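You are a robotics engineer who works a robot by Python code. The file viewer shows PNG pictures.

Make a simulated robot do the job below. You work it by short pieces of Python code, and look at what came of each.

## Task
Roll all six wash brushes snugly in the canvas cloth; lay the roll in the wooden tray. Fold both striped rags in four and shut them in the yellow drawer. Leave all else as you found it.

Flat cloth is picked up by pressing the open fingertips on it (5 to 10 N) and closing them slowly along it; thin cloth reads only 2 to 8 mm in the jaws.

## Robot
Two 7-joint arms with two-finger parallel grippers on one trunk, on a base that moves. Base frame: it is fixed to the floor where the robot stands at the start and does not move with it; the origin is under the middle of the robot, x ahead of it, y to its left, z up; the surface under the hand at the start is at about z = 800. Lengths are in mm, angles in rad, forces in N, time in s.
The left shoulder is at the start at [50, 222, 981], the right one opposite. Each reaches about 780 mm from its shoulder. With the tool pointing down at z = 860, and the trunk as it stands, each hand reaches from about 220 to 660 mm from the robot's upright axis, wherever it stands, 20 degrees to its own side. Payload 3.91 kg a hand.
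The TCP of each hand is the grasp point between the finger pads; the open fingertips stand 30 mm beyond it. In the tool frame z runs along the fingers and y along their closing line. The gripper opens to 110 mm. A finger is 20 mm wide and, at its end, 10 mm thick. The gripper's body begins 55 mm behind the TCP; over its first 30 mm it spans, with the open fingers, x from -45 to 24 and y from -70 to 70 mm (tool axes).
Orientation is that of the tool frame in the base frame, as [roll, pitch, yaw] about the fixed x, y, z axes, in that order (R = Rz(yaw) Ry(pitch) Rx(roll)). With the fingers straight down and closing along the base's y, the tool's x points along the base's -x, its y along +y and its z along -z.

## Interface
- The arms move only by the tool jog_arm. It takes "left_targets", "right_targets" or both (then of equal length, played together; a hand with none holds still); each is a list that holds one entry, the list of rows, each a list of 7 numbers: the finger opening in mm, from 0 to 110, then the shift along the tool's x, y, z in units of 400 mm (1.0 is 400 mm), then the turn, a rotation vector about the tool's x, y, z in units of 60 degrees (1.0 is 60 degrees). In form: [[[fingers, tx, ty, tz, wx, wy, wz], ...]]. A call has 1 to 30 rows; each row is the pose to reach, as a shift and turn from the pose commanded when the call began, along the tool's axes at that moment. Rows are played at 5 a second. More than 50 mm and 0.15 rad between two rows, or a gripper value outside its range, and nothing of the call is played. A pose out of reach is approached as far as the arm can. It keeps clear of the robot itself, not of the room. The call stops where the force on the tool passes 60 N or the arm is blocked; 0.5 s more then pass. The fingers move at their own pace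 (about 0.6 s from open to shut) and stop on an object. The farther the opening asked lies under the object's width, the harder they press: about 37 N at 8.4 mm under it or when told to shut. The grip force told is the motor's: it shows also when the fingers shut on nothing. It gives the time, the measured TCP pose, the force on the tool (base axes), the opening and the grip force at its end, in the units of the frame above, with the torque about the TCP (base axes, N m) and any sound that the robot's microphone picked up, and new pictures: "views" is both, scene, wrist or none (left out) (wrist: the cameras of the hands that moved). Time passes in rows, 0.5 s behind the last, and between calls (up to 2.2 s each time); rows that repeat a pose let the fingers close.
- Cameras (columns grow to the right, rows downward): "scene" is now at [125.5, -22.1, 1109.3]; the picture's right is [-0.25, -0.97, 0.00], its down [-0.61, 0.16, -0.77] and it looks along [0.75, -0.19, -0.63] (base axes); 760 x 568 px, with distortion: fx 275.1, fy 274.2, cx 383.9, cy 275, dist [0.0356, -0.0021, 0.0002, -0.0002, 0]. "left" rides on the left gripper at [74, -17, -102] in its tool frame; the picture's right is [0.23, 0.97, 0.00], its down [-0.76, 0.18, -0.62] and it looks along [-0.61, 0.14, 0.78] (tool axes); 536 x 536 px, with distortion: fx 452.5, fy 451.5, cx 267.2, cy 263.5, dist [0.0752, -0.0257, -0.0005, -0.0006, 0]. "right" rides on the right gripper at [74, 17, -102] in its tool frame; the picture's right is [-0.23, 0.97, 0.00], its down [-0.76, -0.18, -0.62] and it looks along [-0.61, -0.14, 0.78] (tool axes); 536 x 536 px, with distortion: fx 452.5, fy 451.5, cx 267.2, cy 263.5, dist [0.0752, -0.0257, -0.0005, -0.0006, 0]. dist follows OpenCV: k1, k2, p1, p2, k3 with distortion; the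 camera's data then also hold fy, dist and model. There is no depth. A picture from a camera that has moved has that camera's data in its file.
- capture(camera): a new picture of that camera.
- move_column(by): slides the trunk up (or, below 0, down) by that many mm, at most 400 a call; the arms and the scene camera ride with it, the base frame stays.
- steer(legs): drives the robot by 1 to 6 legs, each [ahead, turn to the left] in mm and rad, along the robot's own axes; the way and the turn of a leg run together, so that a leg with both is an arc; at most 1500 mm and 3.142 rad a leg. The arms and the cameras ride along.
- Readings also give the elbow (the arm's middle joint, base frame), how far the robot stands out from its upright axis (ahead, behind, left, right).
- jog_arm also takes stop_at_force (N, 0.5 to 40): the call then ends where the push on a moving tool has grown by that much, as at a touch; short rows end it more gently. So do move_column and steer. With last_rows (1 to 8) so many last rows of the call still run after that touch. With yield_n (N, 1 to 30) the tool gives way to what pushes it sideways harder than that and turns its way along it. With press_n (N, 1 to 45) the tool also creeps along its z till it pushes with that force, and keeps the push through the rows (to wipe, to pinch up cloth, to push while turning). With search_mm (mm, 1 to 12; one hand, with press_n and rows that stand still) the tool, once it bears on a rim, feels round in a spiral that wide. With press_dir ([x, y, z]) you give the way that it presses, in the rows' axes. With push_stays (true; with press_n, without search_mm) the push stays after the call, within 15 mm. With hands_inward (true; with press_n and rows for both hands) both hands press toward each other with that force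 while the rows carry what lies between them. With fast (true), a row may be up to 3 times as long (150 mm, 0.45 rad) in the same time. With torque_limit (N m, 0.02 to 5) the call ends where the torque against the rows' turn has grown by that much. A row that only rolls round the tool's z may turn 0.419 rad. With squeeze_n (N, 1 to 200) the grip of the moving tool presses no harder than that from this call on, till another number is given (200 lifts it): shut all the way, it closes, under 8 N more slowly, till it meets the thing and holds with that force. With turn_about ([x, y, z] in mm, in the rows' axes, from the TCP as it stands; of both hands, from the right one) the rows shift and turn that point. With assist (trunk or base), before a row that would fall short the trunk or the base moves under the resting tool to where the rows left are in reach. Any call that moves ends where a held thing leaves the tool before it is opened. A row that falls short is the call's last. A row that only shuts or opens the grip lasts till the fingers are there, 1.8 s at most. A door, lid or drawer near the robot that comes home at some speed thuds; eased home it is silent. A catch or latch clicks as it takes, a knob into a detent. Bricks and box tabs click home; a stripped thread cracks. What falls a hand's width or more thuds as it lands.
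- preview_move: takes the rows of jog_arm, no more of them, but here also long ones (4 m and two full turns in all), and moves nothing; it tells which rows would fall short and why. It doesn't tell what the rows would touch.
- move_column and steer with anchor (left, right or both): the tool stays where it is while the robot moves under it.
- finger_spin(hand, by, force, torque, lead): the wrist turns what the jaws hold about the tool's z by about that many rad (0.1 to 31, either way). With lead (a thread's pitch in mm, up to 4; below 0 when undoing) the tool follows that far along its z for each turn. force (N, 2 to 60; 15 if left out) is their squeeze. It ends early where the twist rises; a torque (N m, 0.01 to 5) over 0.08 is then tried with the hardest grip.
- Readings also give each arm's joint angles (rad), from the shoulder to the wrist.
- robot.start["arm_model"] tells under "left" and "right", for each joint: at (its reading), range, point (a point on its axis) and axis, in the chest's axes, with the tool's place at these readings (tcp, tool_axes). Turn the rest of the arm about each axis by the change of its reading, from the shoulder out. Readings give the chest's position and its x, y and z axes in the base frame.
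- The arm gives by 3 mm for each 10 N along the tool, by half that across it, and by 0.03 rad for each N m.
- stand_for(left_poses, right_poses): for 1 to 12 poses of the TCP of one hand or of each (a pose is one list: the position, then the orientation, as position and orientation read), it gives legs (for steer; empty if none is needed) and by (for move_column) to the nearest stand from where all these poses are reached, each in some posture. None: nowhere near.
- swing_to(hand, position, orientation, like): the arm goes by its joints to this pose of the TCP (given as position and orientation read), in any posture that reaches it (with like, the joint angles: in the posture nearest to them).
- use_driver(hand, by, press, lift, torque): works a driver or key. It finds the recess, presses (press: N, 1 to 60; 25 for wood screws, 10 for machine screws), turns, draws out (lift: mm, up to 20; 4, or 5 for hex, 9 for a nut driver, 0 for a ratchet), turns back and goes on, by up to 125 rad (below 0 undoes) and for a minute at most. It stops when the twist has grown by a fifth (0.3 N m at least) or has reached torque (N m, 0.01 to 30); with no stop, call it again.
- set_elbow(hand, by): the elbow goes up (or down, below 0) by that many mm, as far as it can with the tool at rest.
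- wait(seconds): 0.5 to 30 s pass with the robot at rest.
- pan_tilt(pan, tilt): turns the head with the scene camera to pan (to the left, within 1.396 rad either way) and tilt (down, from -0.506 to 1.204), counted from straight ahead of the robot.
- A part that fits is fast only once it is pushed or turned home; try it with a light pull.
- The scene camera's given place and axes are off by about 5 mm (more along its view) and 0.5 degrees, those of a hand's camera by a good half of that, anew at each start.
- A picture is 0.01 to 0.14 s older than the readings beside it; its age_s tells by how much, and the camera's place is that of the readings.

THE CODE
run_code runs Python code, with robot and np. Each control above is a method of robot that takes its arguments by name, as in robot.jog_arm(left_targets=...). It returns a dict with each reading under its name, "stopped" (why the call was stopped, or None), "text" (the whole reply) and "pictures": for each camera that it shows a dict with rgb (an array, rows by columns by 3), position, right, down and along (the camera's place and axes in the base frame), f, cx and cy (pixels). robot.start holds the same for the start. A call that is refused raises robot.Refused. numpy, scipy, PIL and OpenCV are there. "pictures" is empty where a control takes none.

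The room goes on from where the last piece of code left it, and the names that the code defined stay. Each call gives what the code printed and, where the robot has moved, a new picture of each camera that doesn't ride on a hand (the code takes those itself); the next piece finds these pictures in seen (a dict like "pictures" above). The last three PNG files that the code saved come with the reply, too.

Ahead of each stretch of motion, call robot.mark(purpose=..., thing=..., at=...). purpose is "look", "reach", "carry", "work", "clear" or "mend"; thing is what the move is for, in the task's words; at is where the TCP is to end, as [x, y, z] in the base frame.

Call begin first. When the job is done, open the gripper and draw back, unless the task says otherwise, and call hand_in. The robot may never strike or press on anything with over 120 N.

Request:
begin()

```text
The code runs in /workdir/runs/start0.
time: 0.0
left_position: [400.7, 47.1, 937.4]
left_orientation: [3.138, 0.0, 3.136]
left_ft_force: [0.0, 0.0, 0.0]
left_wrist_torque: [0.0, 0.0, 0.0]
left_width: 110.0
left_finger_force: 0.1
left_joint angles: [1.925, 0.393, -1.518, 1.689, 1.92, -1.717, 1.323]
left_elbow: [315.0, 318.0, 1079.0]
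right_position: [440.6, -342.0, 866.6]
right_orientation: [-3.141, -0.002, -3.14]
right_ft_force: [0.0, 0.0, 0.0]
right_wrist_torque: [0.0, 0.0, 0.0]
right_width: 110.0
right_finger_force: 0.1
right_joint angles: [-0.66, 2.238, 0.552, 1.703, 2.066, -1.311, 0.454]
right_elbow: [181.0, -450.0, 1122.0]
trunk travel left (down, up): [-223.0, 260.0]
robot x, y, heading: [3.1, -2.2, 0.004]
stands out: [490.0, 290.0, 380.0, 520.0]
chest position: [-0.0, 0.0, 980.6]
chest axes: [[1.0, 0.0, 0.0], [0.0, 1.0, 0.0], [0.0, 0.0, 1.0]]
head pan, tilt: [-0.253, 0.684]
at 0 s; pictures: scene
```

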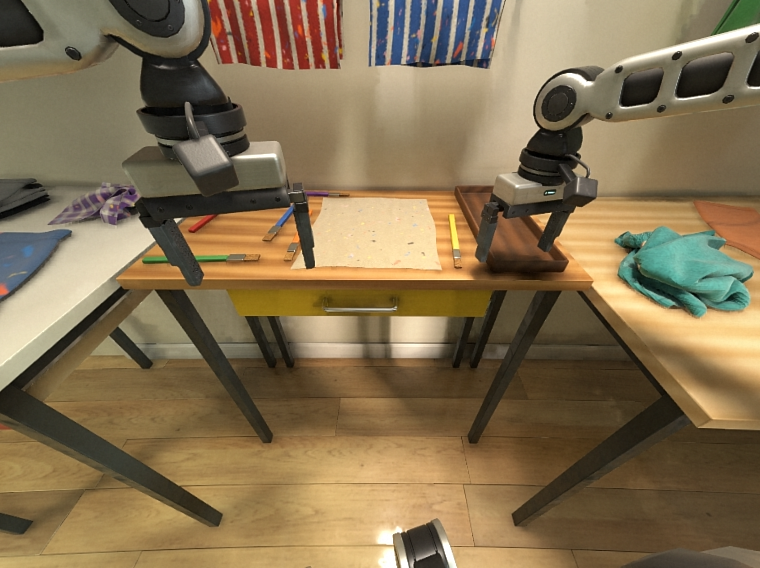

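```python
import json, os
from PIL import Image
print(robot.start.keys())
print({k:v for k,v in robot.start.items() if k not in ('pictures','text')})
print([m for m in dir(robot) if not m.startswith('_')])
caps={}
for c in ['scene','left','right']:
    r=robot.capture(camera=c)
    p=r['pictures'][c]
    caps[c]=p
    print(c,{k:v for k,v in p.items() if k!='rgb'})
Image.fromarray(caps['scene']['rgb']).resize((1520,1136),Image.LANCZOS).save('scene0.png')
Image.fromarray(caps['left']['rgb']).resize((1072,1072),Image.LANCZOS).save('left0.png')
Image.fromarray(caps['right']['rgb']).resize((1072,1072),Image.LANCZOS).save('right0.png')
```

```text
dict_keys(['stopped', 'text', 'time', 'left_position', 'left_orientation', 'left_ft_force', 'left_wrist_torque', 'left_width', 'left_finger_force', 'left_joint angles', 'left_elbow', 'right_position', 'right_orientation', 'right_ft_force', 'right_wrist_torque', 'right_width', 'right_finger_force', 'right_joint angles', 'right_elbow', 'trunk travel left (down, up)', 'robot x, y, heading', 'stands out', 'chest position', 'chest axes', 'head pan, tilt', 'pictures', 'arm_model'])
{'stopped': None, 'time': 0.0, 'left_position': [400.7, 47.1, 937.4], 'left_orientation': [3.138, 0.0, 3.136], 'left_ft_force': [0.0, 0.0, 0.0], 'left_wrist_torque': [0.0, 0.0, 0.0], 'left_width': 110.0, 'left_finger_force': 0.1, 'left_joint angles': [1.925, 0.393, -1.518, 1.689, 1.92, -1.717, 1.323], 'left_elbow': [315.0, 318.0, 1079.0], 'right_position': [440.6, -342.0, 866.6], 'right_orientation': [-3.141, -0.002, -3.14], 'right_ft_force': [0.0, 0.0, 0.0], 'right_wrist_torque': [0.0, 0.0, 0.0], 'right_width': 110.0, 'right_finger_force': 0.1, 'right_joint angles': [-0.66, 2.238, 0.552, 1.703, 2.066, -1.311, 0.454], 'right_elbow': [181.0, -450.0, 1122.0], 'trunk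 travel left (down, up)': [-223.0, 260.0], 'robot x, y, heading': [3.1, -2.2, 0.004], 'stands out': [490.0, 290.0, 380.0, 520.0], 'chest position': [-0.0, 0.0, 980.6], 'chest axes': [[1.0, 0.0, 0.0], [0.0, 1.0, 0.0], [0.0, 0.0, 1.0]], 'head pan, tilt': [-0.253, 0.684], 'arm_model': {'left': {'at': [1.92457, 0.39287, -1.51826, 1.68878, 1.91951, -1.71793, 1.32383], 'range': [[-1.15192, 2.96706], [-0.40143, 2.56563], [-2.56563, 2.56563], [0.03491, 2.51327], [-2.86234, 2.86234], [-2.00713, 2.00713], [-3.00197, 3.00197]], 'point': [[50.0, 157.8, 0.0], [50.0, 222.2, 0.0], [127.4, 256.4, 28.6], [314.7, 317.7, 98.9], [354.5, 234.6, 118.8], [400.7, 46.3, 146.8], [400.7, 46.6, 91.8]], 'axis': [[0.0, -1.0, 0.0], [-0.3465, 0.0, 0.938], [-0.8666, -0.3829, -0.3201], [0.3649, -0.0485, -0.9298], [-0.236, 0.9612, -0.1428], [-0.9711, -0.2386, -0.0011], [-0.0002, -0.004, 1.0]], 'slides': [False, False, False, False, False, False, False], 'tcp': [400.7, 47.1, -43.2], 'tool_axes': [[-1.0, 0.006, -0.0002], [0.006, 1.0, 0.004], [0.0002, 0.004, -1.0]]}, 'right': {'at': [-0.65939, 2.23716, 0.55135, 1.70292, 2.06682, -1.31039, 0.45344], 'range': [[-1.15192, 2.96706], [-0.40143, 2.56563], [-2.56563, 2.56563], [0.03491, 2.51327], [-2.86234, 2.86234], [-2.00713, 2.00713], [-3.00197, 3.00197]], 'point': [[50.0, -157.8, 0.0], [50.0, -222.2, 0.0], [83.8, -292.4, 43.6], [181.2, -449.7, 141.5], [271.1, -425.3, 126.8], [441.0, -342.2, 76.0], [440.9, -342.1, 21.0]], 'axis': [[0.0, -1.0, 0.0], [-0.7904, 0.0, 0.6126], [0.3787, -0.7861, 0.4886], [-0.0037, 0.5266, 0.8501], [0.8675, 0.4245, -0.2592], [0.4392, -0.8984, -0.0015], [-0.0022, 0.0006, -1.0]], 'slides': [False, False, False, False, False, False, False], 'tcp': [440.6, -342.0, -114.0], 'tool_axes': [[-1.0, -0.0012, 0.0022], [-0.0012, 1.0, 0.0006], [-0.0022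, 0.0006, -1.0]]}}}
['Refused', 'start']
scene {'position': array([ 125.5,  -22.1, 1109.3]), 'right': array([-0.2502, -0.9682,  0.    ]), 'down': array([-0.612 ,  0.1581, -0.7749]), 'along': array([ 0.7503, -0.1939, -0.6321]), 'f': 275.1, 'cx': 383.9, 'cy': 275.0, 'fy': 274.2, 'dist': array([ 0.0356, -0.0021,  0.0002, -0.0002,  0.    ]), 'model': 'radial', 'age_s': 0.02}
left {'position': array([ 327.5,   30.1, 1039.7]), 'right': array([-0.221 ,  0.9753,  0.0027]), 'down': array([0.7623, 0.171 , 0.6243]), 'along': array([ 0.6084,  0.14  , -0.7812]), 'f': 452.5, 'cx': 267.2, 'cy': 263.5, 'fy': 451.5, 'dist': array([ 0.0752, -0.0257, -0.0005, -0.0006,  0.    ]), 'model': 'radial', 'age_s': 0.048}
right {'position': array([ 367. , -324.9,  969.1]), 'right': array([ 2.262e-01,  9.740e-01, -7.000e-04]), 'down': array([ 0.763 , -0.1767,  0.6218]), 'along': array([ 0.6055, -0.1412, -0.7832]), 'f': 452.5, 'cx': 267.2, 'cy': 263.5, 'fy': 451.5, 'dist': array([ 0.0752, -0.0257, -0.0005, -0.0006,  0.    ]), 'model': 'radial', 'age_s': 0.042}
at 0 s; pictures: scene0.png, left0.png, right0.png
```

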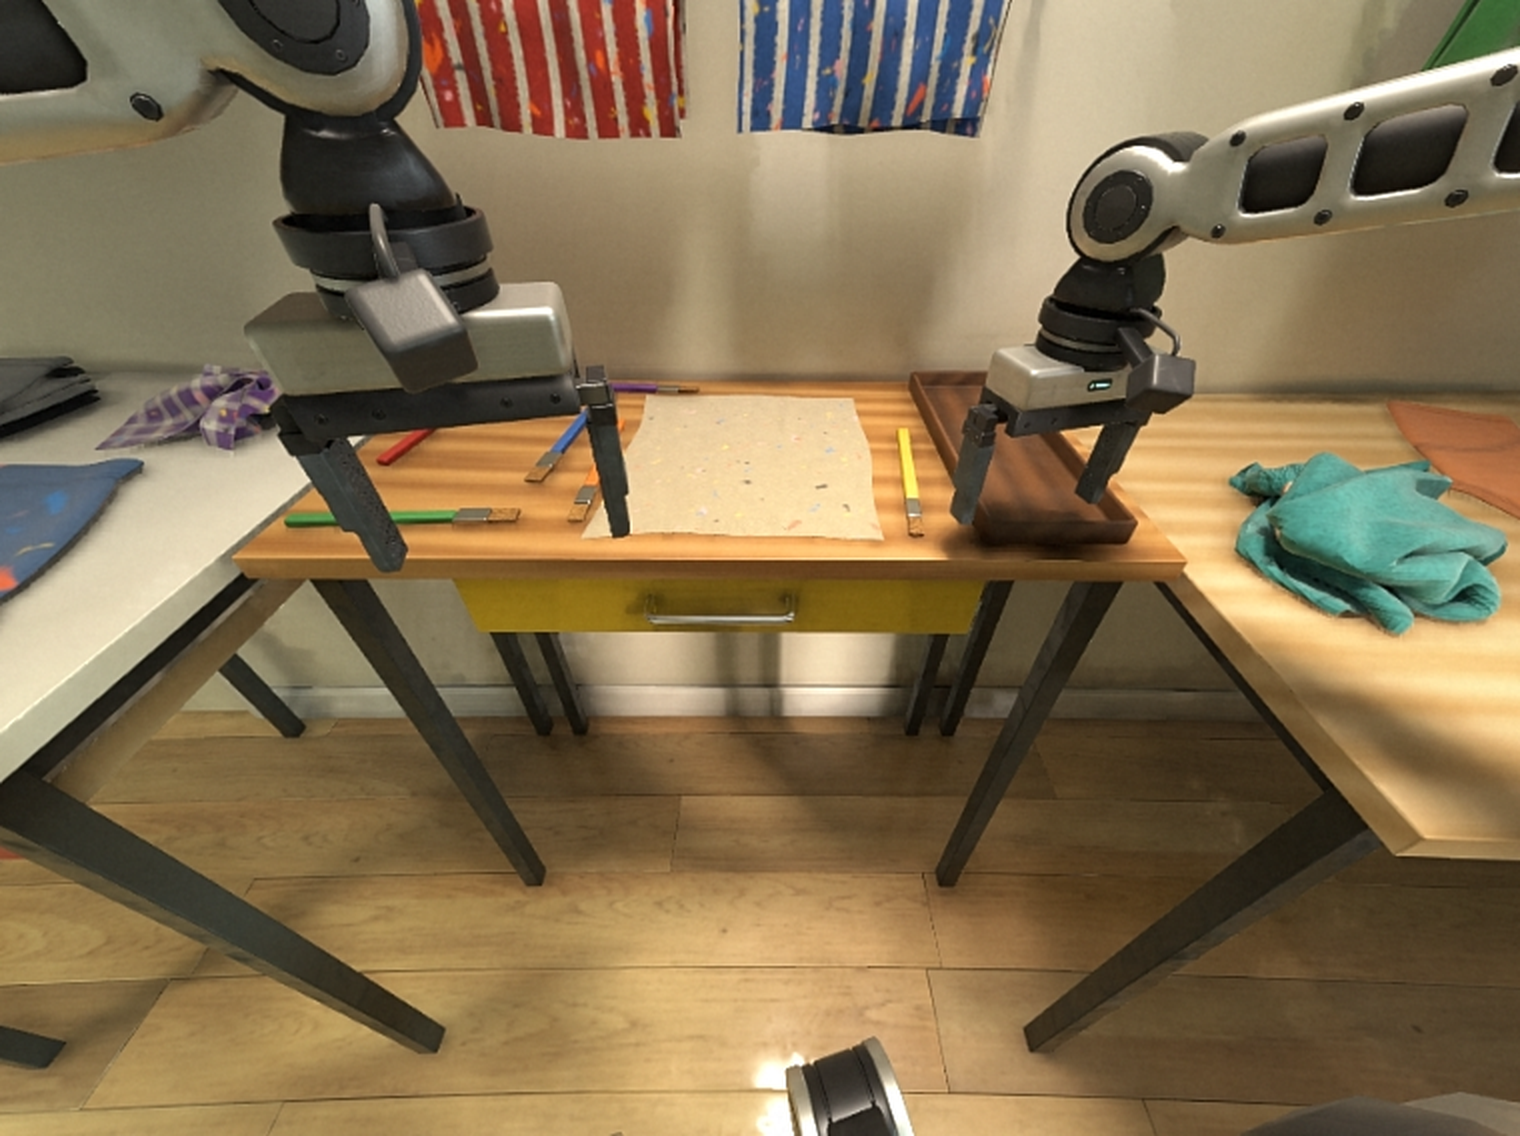

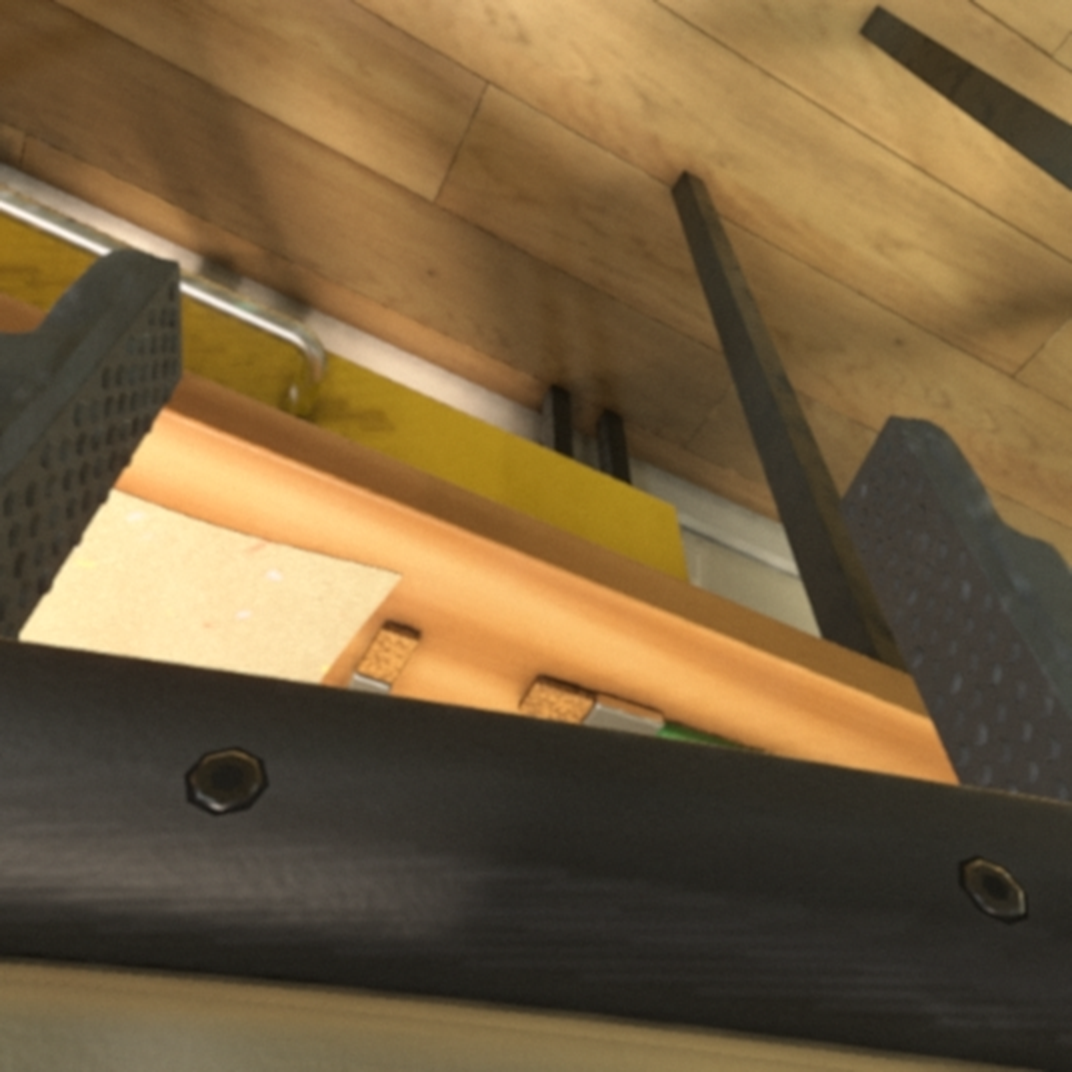

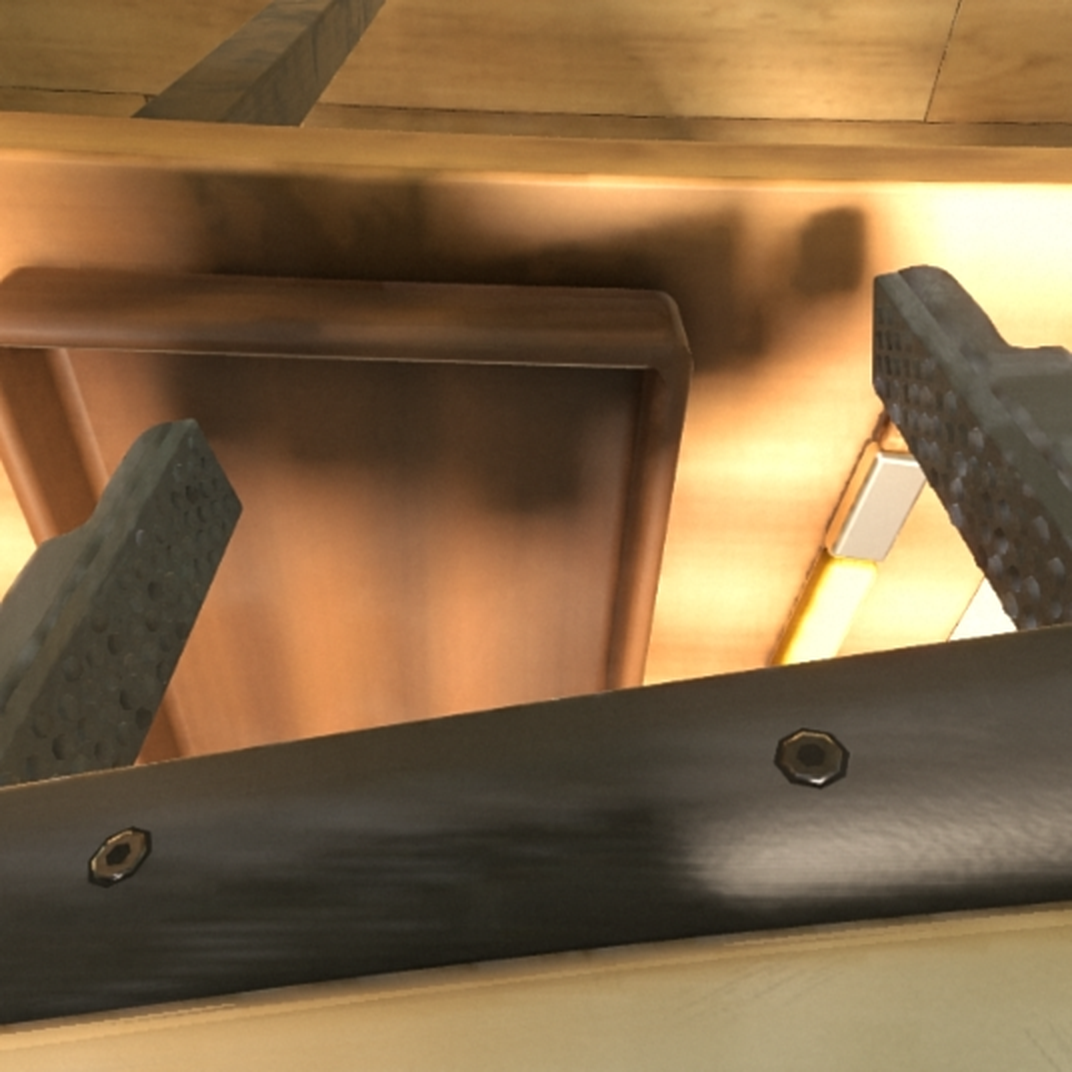

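```python
import cv2
from scipy.spatial.transform import Rotation as Rot
from PIL import ImageDraw
def Kof(p): return np.array([[p['f'],0,p['cx']],[0,p.get('fy',p['f']),p['cy']],[0,0,1.]])
def Rof(p): return np.stack([p['right'],p['down'],p['along']],1)  # cam->base
def ray(p,u,v):
    n=cv2.undistortPoints(np.array([[[u,v]]],float),Kof(p),np.array(p['dist']),criteria=(3,100,1e-9)) if False else cv2.undistortPointsIter(np.array([[[u,v]]],float),Kof(p),np.array(p['dist']),None,None,(3,100,1e-9))
    d=Rof(p)@np.array([n[0,0,0],n[0,0,1],1.]); return d/np.linalg.norm(d)
def hit(p,u,v,z=800.):
    d=ray(p,u,v); t=(z-p['position'][2])/d[2]; return p['position']+t*d
def hitplane(p,u,v,p0,n):
    d=ray(p,u,v); t=np.dot(np.array(p0)-p['position'],n)/np.dot(d,n); return p['position']+t*d
def proj(p,P):
    P=np.atleast_2d(np.array(P,float)); c=(P-p['position'])@Rof(p)
    x=c[:,0]/c[:,2]; y=c[:,1]/c[:,2]; k1,k2,p1,p2,k3=p['dist']; r2=x*x+y*y
    f=1+k1*r2+k2*r2*r2+k3*r2**3
    xd=x*f+2*p1*x*y+p2*(r2+2*x*x); yd=y*f+p1*(r2+2*y*y)+2*p2*x*y
    uv=np.stack([p['f']*xd+p['cx'],p.get('fy',p['f'])*yd+p['cy']],1)
    uv[(c[:,2]<=1)|(r2>6)]=-1e4
    return uv
def tri(obs):
    A=np.zeros((3,3));b=np.zeros(3)
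    for p,u,v in obs:
        d=ray(p,u,v);M=np.eye(3)-np.outer(d,d);A+=M;b+=M@p['position']
    X=np.linalg.solve(A,b)
    return X,[float(np.linalg.norm(np.cross(X-p['position'],ray(p,u,v)))) for p,u,v in obs]
s=caps['scene']
for n,(u,v) in dict(tabFL=(232,557),tabFR=(1187,562),cFL=(581,538),cFR=(883,540),cBL=(647,395),cBR=(853,399),trayFL=(975,520),trayFR=(1137,521),trayBL=(909,373)).items():
    print(n,hit(s,u/2-.25,v/2-.25).round(1))
# tray corner triangulation
print(tri([(s,975/2,521/2),(caps['right'],692/2,362/2)]))
print(tri([(s,581/2,538/2),(caps['left'],401/2,574/2)]))
```

```text
tabFL [598.5 327.1 800. ]
tabFR [ 388.5 -458.3  800. ]
cFL [552.8  43.7 800. ]
cFR [ 481.2 -221.8  800. ]
cBL [857.3 -41.6 800. ]
cBR [ 775.8 -307.2  800. ]
trayFL [ 488.1 -318.5  800. ]
trayFR [ 448.7 -462.6  800. ]
trayBL [ 839.7 -419.   800. ]
(array([ 466.25245078, -310.29567689,  807.80597269]), [8.006915879811928, 8.006915879811952])
(array([519.01144582,  34.81090295, 826.1271422 ]), [3.6733566352551836, 3.6733566352551503])
at 0 s; pictures: none, as the robot has not moved
```

```python
def crop(p,box,k,name,grid=True,pts=None,step=10):
    im=Image.fromarray(p['rgb']).crop(box); im=im.resize((im.width*k,im.height*k),Image.BICUBIC)
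    d=ImageDraw.Draw(im)
    if grid:
        for u in range((box[0]//step+1)*step,box[2],step):
            x=(u-box[0]+.5)*k; d.line([(x,0),(x,8)],fill=(0,255,255)); 
            if u%(2*step)==0: d.text((x+2,8),str(u),fill=(0,255,255))
        for v in range((box[1]//step+1)*step,box[3],step):
            y=(v-box[1]+.5)*k; d.line([(0,y),(8,y)],fill=(0,255,255)); 
            if v%(2*step)==0: d.text((10,y-5),str(v),fill=(0,255,255))
    if pts is not None:
        for u,v in pts:
            x=(u-box[0]+.5)*k;y=(v-box[1]+.5)*k; d.ellipse([x-3,y-3,x+3,y+3],outline=(255,0,255))
    im.save(name)
def avgcap(c,n=4):
    ps=[robot.capture(camera=c)['pictures'][c] for i in range(n)]
    p=dict(ps[-1]); p['rgb']=np.mean([q['rgb'].astype(float) for q in ps],0).round().astype(np.uint8); return p
s=avgcap('scene')
crop(s,(100,160,360,330),6,'a.png'); crop(s,(350,160,610,330),6,'b.png')
```

```text
at 0 s; pictures: a.png, b.png
```

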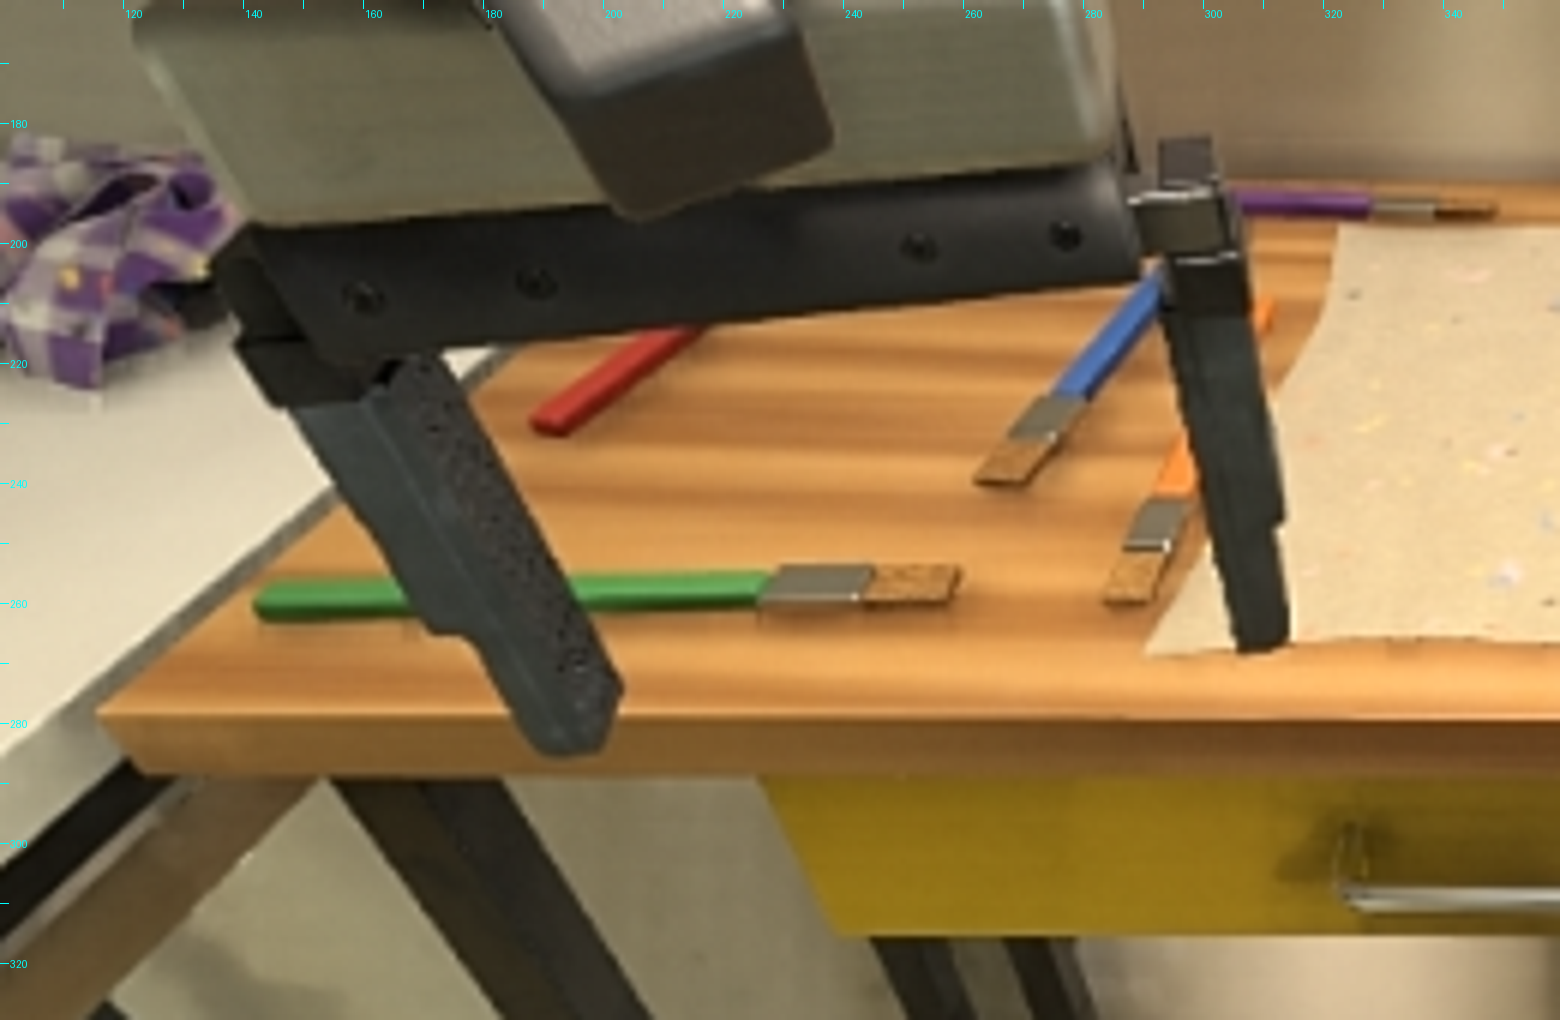

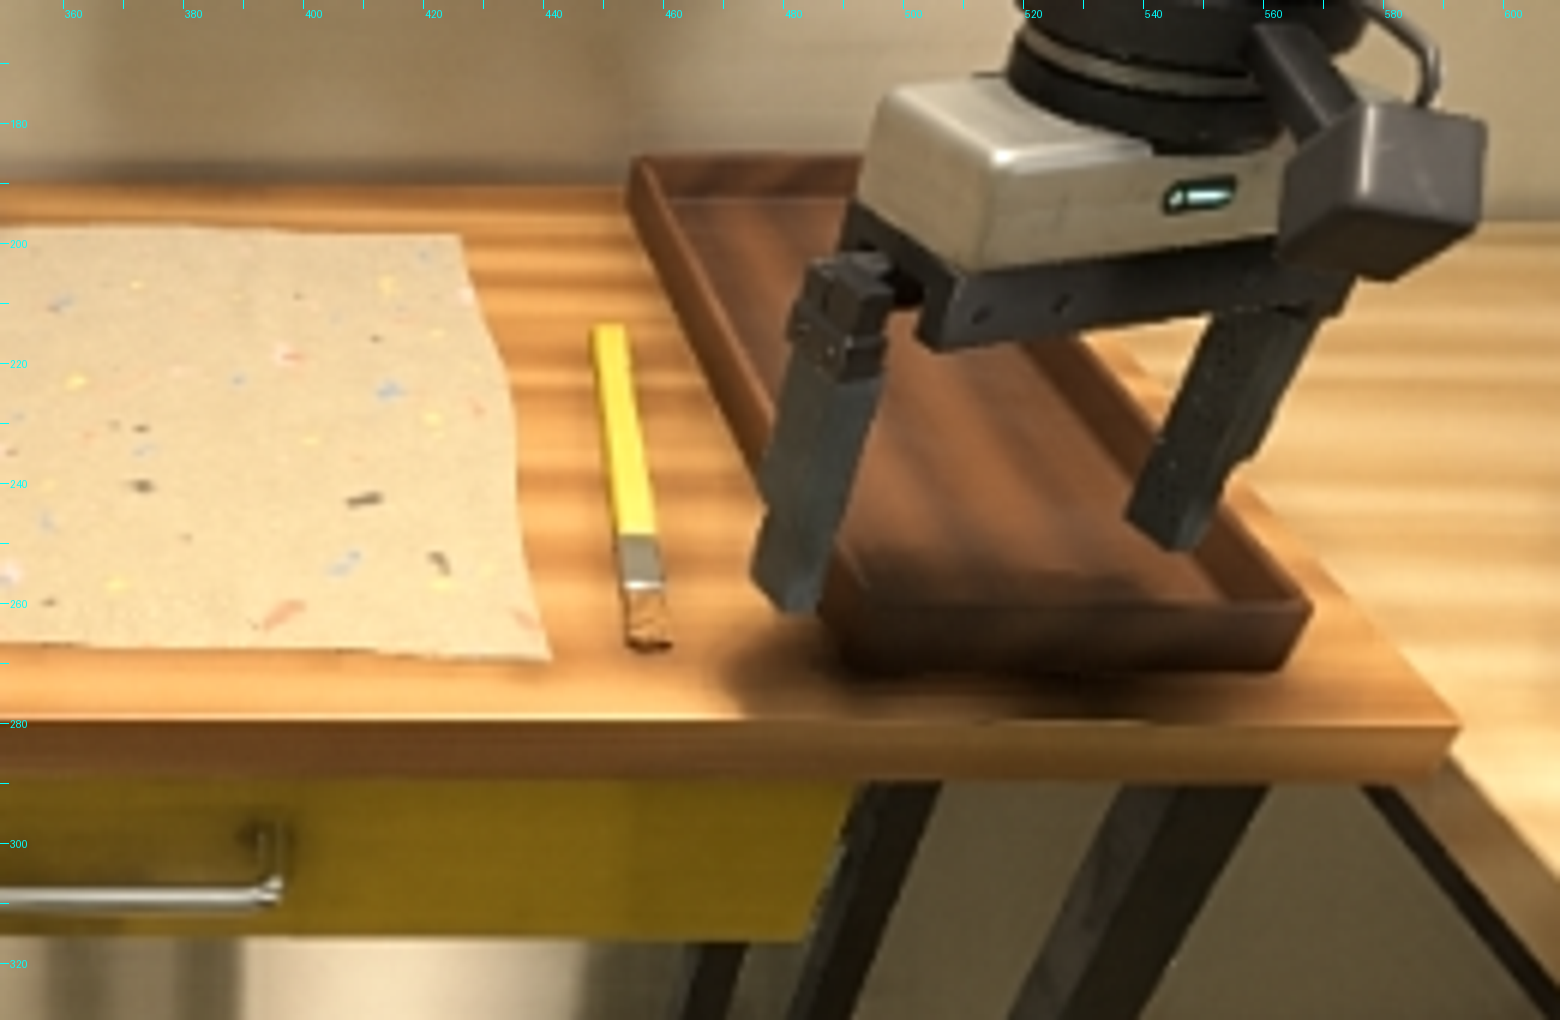

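```python
robot.mark(purpose="look",thing="striped rags",at=[400.7,47.1,937.4])
r=robot.pan_tilt(pan=-0.253,tilt=0.30)
print(r['text'])
s1=avgcap('scene')
Image.fromarray(s1['rgb']).resize((1520,1136),Image.LANCZOS).save('scene1.png')
```

```text
time: 1.3
left_position: [400.7, 47.1, 937.4]
left_orientation: [3.138, 0.0, 3.136]
left_ft_force: [-0.1, 0.0, -0.2]
left_wrist_torque: [0.0, 0.0, 0.0]
left_width: 110.0
left_finger_force: 0.0
left_joint angles: [1.925, 0.393, -1.518, 1.689, 1.92, -1.717, 1.323]
left_elbow: [315.0, 318.0, 1079.0]
right_position: [440.6, -342.0, 866.6]
right_orientation: [-3.141, -0.002, -3.14]
right_ft_force: [0.0, 0.0, 0.0]
right_wrist_torque: [0.01, 0.0, -0.01]
right_width: 110.0
right_finger_force: 0.1
right_joint angles: [-0.66, 2.238, 0.552, 1.703, 2.066, -1.311, 0.454]
right_elbow: [181.0, -450.0, 1122.0]
trunk travel left (down, up): [-223.0, 260.0]
robot x, y, heading: [3.1, -2.2, 0.004]
stands out: [490.0, 290.0, 380.0, 520.0]
chest position: [-0.0, 0.0, 980.6]
chest axes: [[1.0, 0.0, 0.0], [0.0, 1.0, 0.0], [0.0, 0.0, 1.0]]
head pan, tilt: [-0.253, 0.3]
at 1 s; pictures: scene, scene1.png
```

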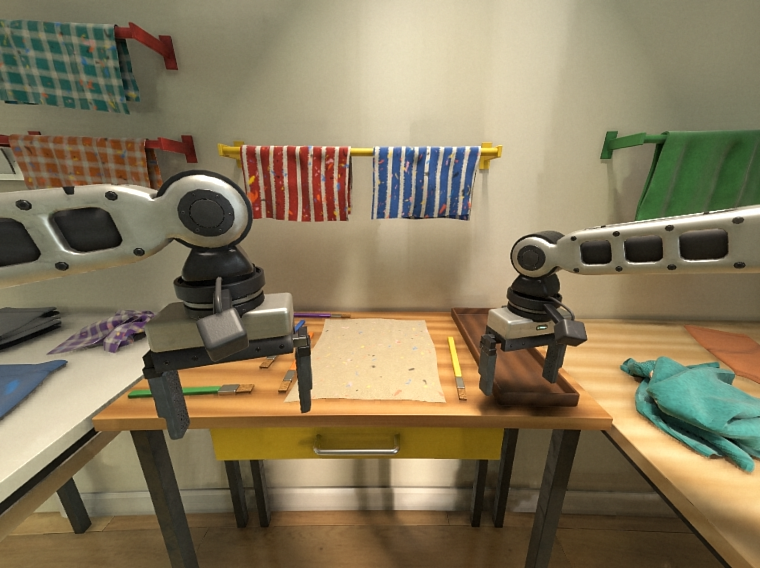

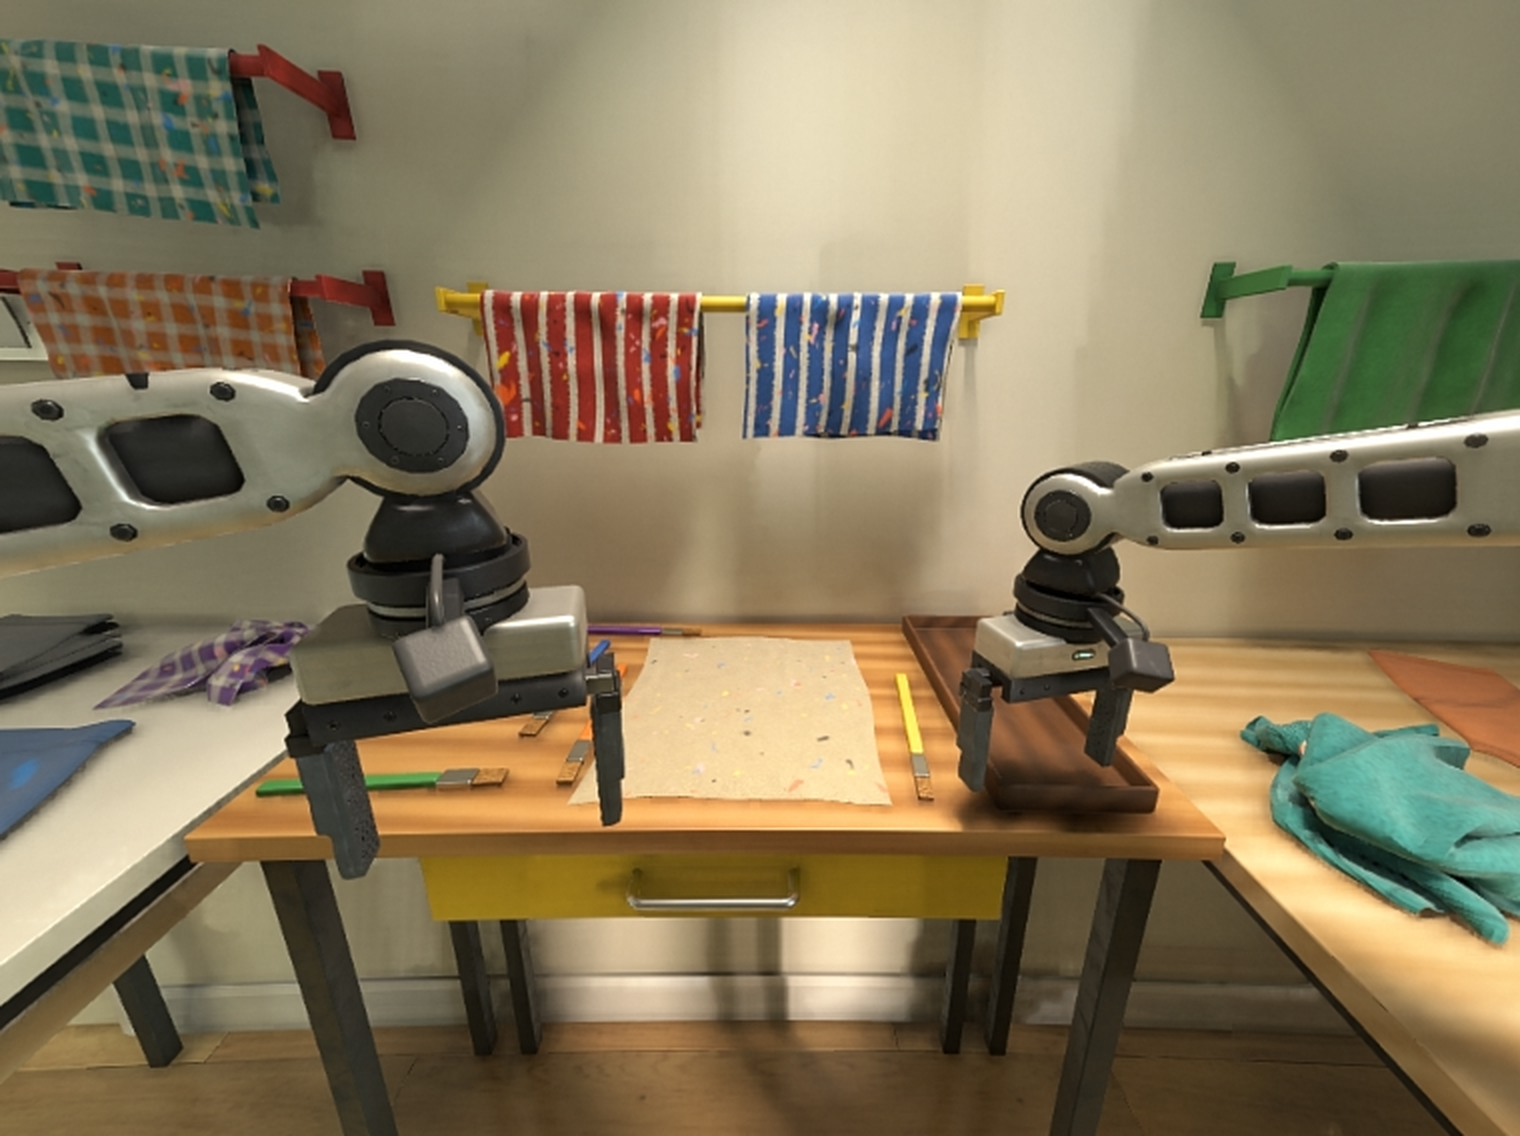

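```python
TH=-0.261
def RzM(a): return Rot.from_euler('z',a).as_matrix()
RT=RzM(TH)
def toT(P): return np.array(P,float)@RT
def toB(P): return np.array(P,float)@RT.T
for n,(u,v) in dict(legL=(267,442),legR=(472,442),sideL=(216,526),sideR=(519,526),backL=(272,367),backR=(457,367),skirt=(330,358),wheel=(420,540)).items():
    print(n,toT(hit(s,u,v,0)).round())
for n,(u,v) in dict(tabFL=(115.5,278),tabFR=(592.5,280.5),back1=(350,189.5),back2=(450,190)).items():
    print(n,toT(hit(s,u,v,800)).round())
def ortho(p,z=800,ur=(450,950),vr=(-380,500),k=1.6,name=None,grid=50):
    us=np.arange(ur[1],ur[0],-1/k); vs=np.arange(vr[1],vr[0],-1/k)
    V,U=np.meshgrid(vs,us); P=toB(np.stack([U.ravel(),V.ravel(),np.full(U.size,z)],1))
    uv=proj(p,P).astype(np.float32).reshape(U.shape+(2,))
    im=cv2.remap(p['rgb'],uv[...,0],uv[...,1],cv2.INTER_CUBIC)
    if name:
        I=Image.fromarray(im); d=ImageDraw.Draw(I,'RGBA')
        if grid:
            for u in range(int(np.ceil(ur[0]/grid))*grid,int(ur[1]),grid):
                y=(ur[1]-u)*k; d.line([(0,y),(I.width,y)],fill=(0,255,255,70)); d.text((2,y-11),str(u),fill=(0,255,255))
            for v in range(int(np.ceil(vr[0]/grid))*grid,int(vr[1]),grid):
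                x=(vr[1]-v)*k; d.line([(x,0),(x,I.height)],fill=(0,255,255,70)); d.text((x+2,2),str(v),fill=(0,255,255))
        I.save(name)
    return im
ortho(s,name='o.png');
crop(s1,(200,125,520,240),5,'a.png')
```

```text
legL [526. 437.   0.]
legR [ 530. -305.    0.]
sideL [306. 508.   0.]
sideR [ 312. -387.    0.]
backL [827. 519.   0.]
backR [ 833. -312.    0.]
skirt [874. 267.   0.]
wheel [277. -92.   0.]
tabFL [494. 471. 800.]
tabFR [ 494. -342.  800.]
back1 [894. 114. 800.]
back2 [ 892. -171.  800.]
at 1 s; pictures: o.png, a.png
```

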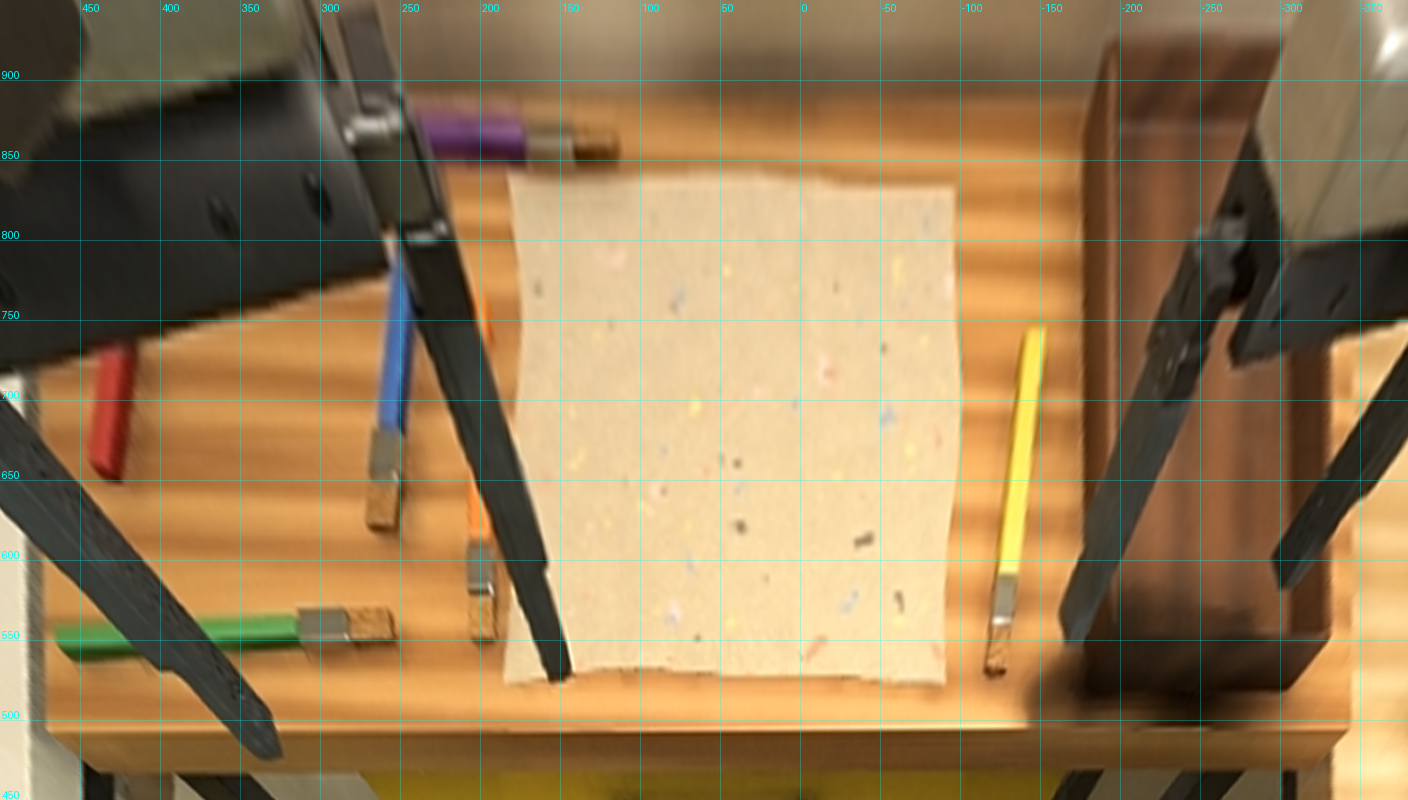

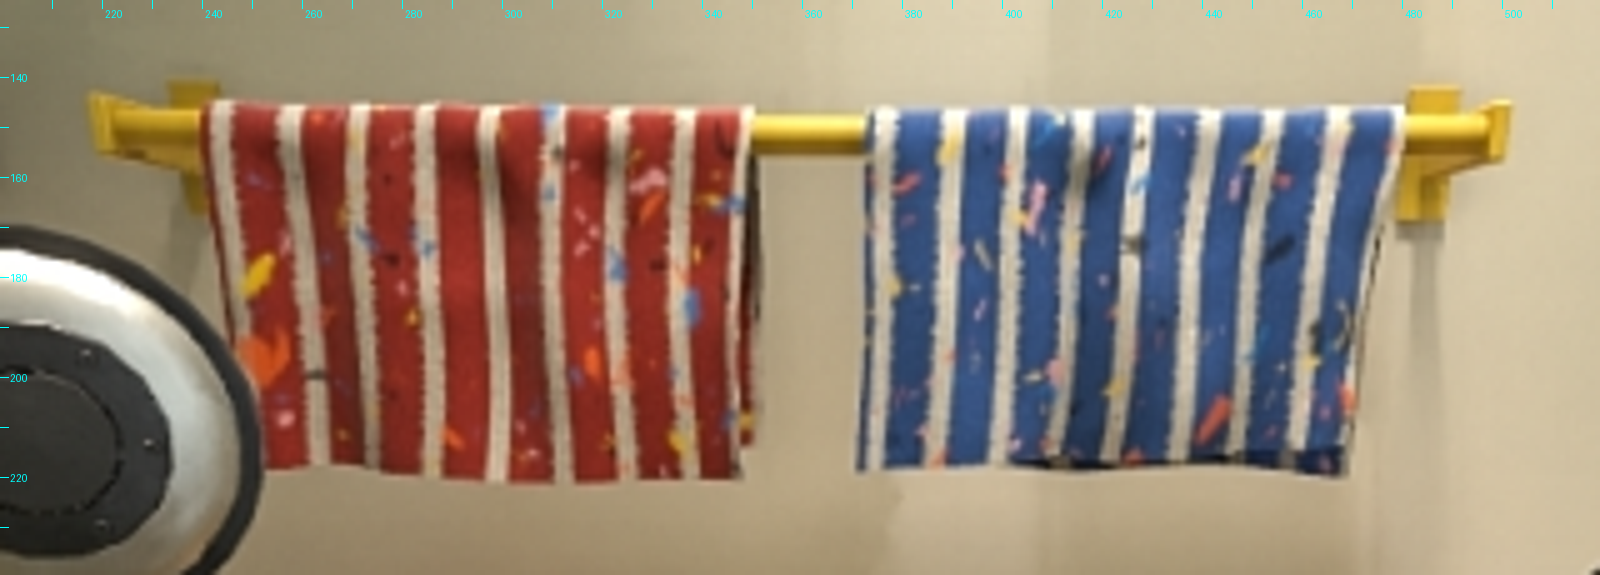

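```python
from scipy.optimize import least_squares
AM=robot.start['arm_model']
def fk(h,q,full=False):
    m=AM[h]; R=np.eye(3); t=np.zeros(3); pts=[]
    for i in range(7):
        a=np.array(m['axis'][i]);a=a/np.linalg.norm(a);p=np.array(m['point'][i])
        pts.append(R@p+t)
        Ri=Rot.from_rotvec(a*(q[i]-m['at'][i])).as_matrix()
        t=t+R@(p-Ri@p); R=R@Ri
    P=R@np.array(m['tcp'])+t; Rt=R@np.array(m['tool_axes']).T
    return (P,Rt,np.array(pts)) if full else (P,Rt)
def ik(h,P,Rt,q0,wq=2.0,margin=0.05):
    rg=np.array(AM[h]['range']); lo=rg[:,0]+margin; hi=rg[:,1]-margin; q0=np.clip(q0,lo+1e-4,hi-1e-4)
    def f(q):
        p,R=fk(h,q); return np.r_[p-P,300*Rot.from_matrix(R@Rt.T).as_rotvec(),wq*(q-q0)]
    r=least_squares(f,q0,bounds=(lo,hi),max_nfev=60); e=f(r.x)
    return r.x,np.linalg.norm(e[:3]),np.linalg.norm(e[3:6])/300
def Rdown(yaw=0.,tu=0.,tv=0.):
    # table frame. yaw 0: camera toward robot, closing along v. tu>0: fingers point toward the wall; tv>0: fingers point to the left
    R0=np.diag([-1.,1,-1])
    return Rot.from_rotvec([tv,0,0]).as_matrix()@Rot.from_rotvec([0,-tu,0]).as_matrix()@RzM(yaw)@R0
d2r=np.pi/180
print(Rdown(-90*d2r).round(2))
qL=np.array(robot.start['left_joint angles']);qR=np.array(robot.start['right_joint angles'])
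for rise in [0,120,240]:
  for du in [380,440,500]:
    out=[]
    q=qL.copy()
    q,_,_=ik('left',np.array([du,75,800-981-rise]),Rdown(-45*d2r),q)
    for tu in [0,30,55,0,-30,-55,-70]:
        q,ep,er=ik('left',np.array([du,75,800-981-rise]),Rdown(-90*d2r,tu*d2r),q)
        out.append((tu,round(ep),round(er,2)))
    print(rise,du,out,q.round(2))
```

```text
[[-0.  1.  0.]
 [ 1.  0.  0.]
 [ 0.  0. -1.]]
0 380 [(0, 0, np.float64(0.0)), (30, 0, np.float64(0.0)), (55, 0, np.float64(0.0)), (0, 0, np.float64(0.0)), (-30, 0, np.float64(0.0)), (-55, 0, np.float64(0.0)), (-70, 15, np.float64(0.05))] [ 1.67  0.15 -2.22  1.08  2.81 -1.96 -0.82]
0 440 [(0, 0, np.float64(0.0)), (30, 0, np.float64(0.0)), (55, 0, np.float64(0.0)), (0, 0, np.float64(0.0)), (-30, 0, np.float64(0.0)), (-55, 10, np.float64(0.03)), (-70, 46, np.float64(0.15))] [ 1.68  0.1  -2.28  0.94  2.81 -1.96 -0.9 ]
0 500 [(0, 0, np.float64(0.0)), (30, 0, np.float64(0.0)), (55, 0, np.float64(0.0)), (0, 0, np.float64(0.0)), (-30, 0, np.float64(0.0)), (-55, 44, np.float64(0.13)), (-70, 78, np.float64(0.24))] [ 1.67  0.07 -2.32  0.81  2.81 -1.96 -0.96]
120 380 [(0, 0, np.float64(0.0)), (30, 0, np.float64(0.0)), (55, 0, np.float64(0.0)), (0, 0, np.float64(0.0)), (-30, 0, np.float64(0.0)), (-55, 0, np.float64(0.0)), (-70, 12, np.float64(0.04))] [ 1.41 -0.04 -2.44  0.7   2.81 -1.96 -1.06]
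120 440 [(0, 0, np.float64(0.0)), (30, 0, np.float64(0.0)), (55, 0, np.float64(0.0)), (0, 0, np.float64(0.0)), (-30, 0, np.float64(0.0)), (-55, 11, np.float64(0.03)), (-70, 46, np.float64(0.13))] [ 1.42 -0.05 -2.46  0.61  2.81 -1.96 -1.1 ]
120 500 [(0, 0, np.float64(0.0)), (30, 0, np.float64(0.0)), (55, 0, np.float64(0.0)), (0, 0, np.float64(0.0)), (-30, 0, np.float64(0.0)), (-55, 50, np.float64(0.11)), (-70, 82, np.float64(0.22))] [ 1.43 -0.06 -2.48  0.52  2.81 -1.96 -1.14]
240 380 [(0, 0, np.float64(0.0)), (30, 0, np.float64(0.0)), (55, 0, np.float64(0.0)), (0, 0, np.float64(0.0)), (-30, 0, np.float64(0.0)), (-55, 7, np.float64(0.01)), (-70, 39, np.float64(0.09))] [ 1.08 -0.15 -2.52  0.28  2.73 -1.96 -1.22]
240 440 [(0, 0, np.float64(0.0)), (30, 0, np.float64(0.0)), (55, 0, np.float64(0.0)), (0, 0, np.float64(0.0)), (-30, 0, np.float64(0.0)), (-55, 44, np.float64(0.09)), (-70, 75, np.float64(0.16))] [ 1.13 -0.14 -2.52  0.25  2.73 -1.96 -1.24]
240 500 [(0, 0, np.float64(0.0)), (30, 0, np.float64(0.0)), (55, 0, np.float64(0.0)), (0, 0, np.float64(0.0)), (-30, 24, np.float64(0.05)), (-55, 82, np.float64(0.16)), (-70, 114, np.float64(0.24))] [ 1.17 -0.14 -2.52  0.21  2.73 -1.96 -1.26]
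at 1 s; pictures: none, as the robot has not moved
```

```python
LAST={}
def keep(r):
    LAST.update({k:v for k,v in r.items() if k not in('pictures',)}); return r
def brief(r=None,hands=('left','right')):
    r=r or LAST
    print('t',r['time'],'stopped',r['stopped'],'base',r.get('robot x, y, heading'),'chest z',r['chest position'][2], {k:v for k,v in r.items() if 'sound' in k or 'heard' in k})
    for h in hands:
        print(' ',h,'T',toT(r[h+'_position']).round(1),'w',r[h+'_width'],'gf',r[h+'_finger_force'],'F',toT(r[h+'_ft_force']).round(1),'q',np.round(r[h+'_joint angles'],2))
robot.mark(purpose="reach",thing="wash brushes",at=[600,-60,1057])
keep(robot.move_column(by=120)); brief()
r=keep(robot.steer(legs=[[110,0],[95,-0.265]])); brief()
r=keep(robot.pan_tilt(pan=0.1,tilt=0.75)); print(r['text'])
print(toT([*r['robot x, y, heading'][:2],0]))
s2=avgcap('scene'); print({k:v for k,v in s2.items() if k!='rgb'})
Image.fromarray(s2['rgb']).resize((1520,1136),Image.LANCZOS).save('scene1.png')
```

```text
t 3.2 stopped None base [3.1, -2.2, 0.004] chest z 1100.3 {}
  left T [ 375.   149.  1056.2] w 110.0 gf 0.0 F [ 0.2  0.6 -0.6] q [ 1.92  0.39 -1.52  1.69  1.92 -1.72  1.32]
  right T [ 513.9 -216.9  985.7] w 110.0 gf 0.0 F [-0.2 -0.4  2.1] q [-0.66  2.24  0.55  1.7   2.07 -1.31  0.45]
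t 5.6 stopped None base [204.7, -13.5, -0.263] chest z 1100.3 {}
  left T [ 599.6   85.6 1057.1] w 110.0 gf 0.0 F [ 0.1 -0.3 -0.6] q [ 1.92  0.39 -1.52  1.69  1.92 -1.72  1.32]
  right T [ 637.9 -303.2  986.3] w 110.0 gf 0.0 F [-0.6 -1.1  1.3] q [-0.66  2.24  0.55  1.7   2.07 -1.31  0.45]
time: 6.9
left_position: [601.8, -72.0, 1057.3]
left_orientation: [3.138, 0.0, 2.869]
left_ft_force: [0.0, -0.1, -0.6]
left_wrist_torque: [0.11, -0.07, 0.03]
left_width: 110.0
left_finger_force: 0.1
left_joint angles: [1.925, 0.393, -1.518, 1.688, 1.92, -1.719, 1.325]
left_elbow: [590.0, 212.0, 1199.0]
right_position: [538.1, -457.6, 986.5]
right_orientation: [3.142, -0.002, 2.876]
right_ft_force: [-1.0, -0.8, 1.4]
right_wrist_torque: [0.18, -0.15, -0.18]
right_width: 110.0
right_finger_force: 0.1
right_joint angles: [-0.658, 2.239, 0.55, 1.703, 2.068, -1.309, 0.454]
right_elbow: [260.0, -493.0, 1242.0]
trunk travel left (down, up): [-342.0, 140.0]
robot x, y, heading: [205.0, -13.5, -0.263]
stands out: [490.0, 290.0, 380.0, 520.0]
chest position: [202.7, -12.1, 1100.3]
chest axes: [[0.9649, -0.2627, 0.0], [0.2627, 0.9649, 0.0], [0.0, 0.0, 1.0]]
head pan, tilt: [0.098, 0.75]
[201.54077694  39.8568091    0.        ]
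{'position': array([ 325.7,  -36.9, 1223.4]), 'right': array([-0.1666, -0.986 ,  0.    ]), 'down': array([-0.6719,  0.1135, -0.7319]), 'along': array([ 0.7217, -0.122 , -0.6814]), 'f': 275.1, 'cx': 383.9, 'cy': 275.0, 'fy': 274.2, 'dist': array([ 0.0356, -0.0021,  0.0002, -0.0002,  0.    ]), 'model': 'radial', 'age_s': 0.034}
at 7 s; pictures: scene, scene1.png
```

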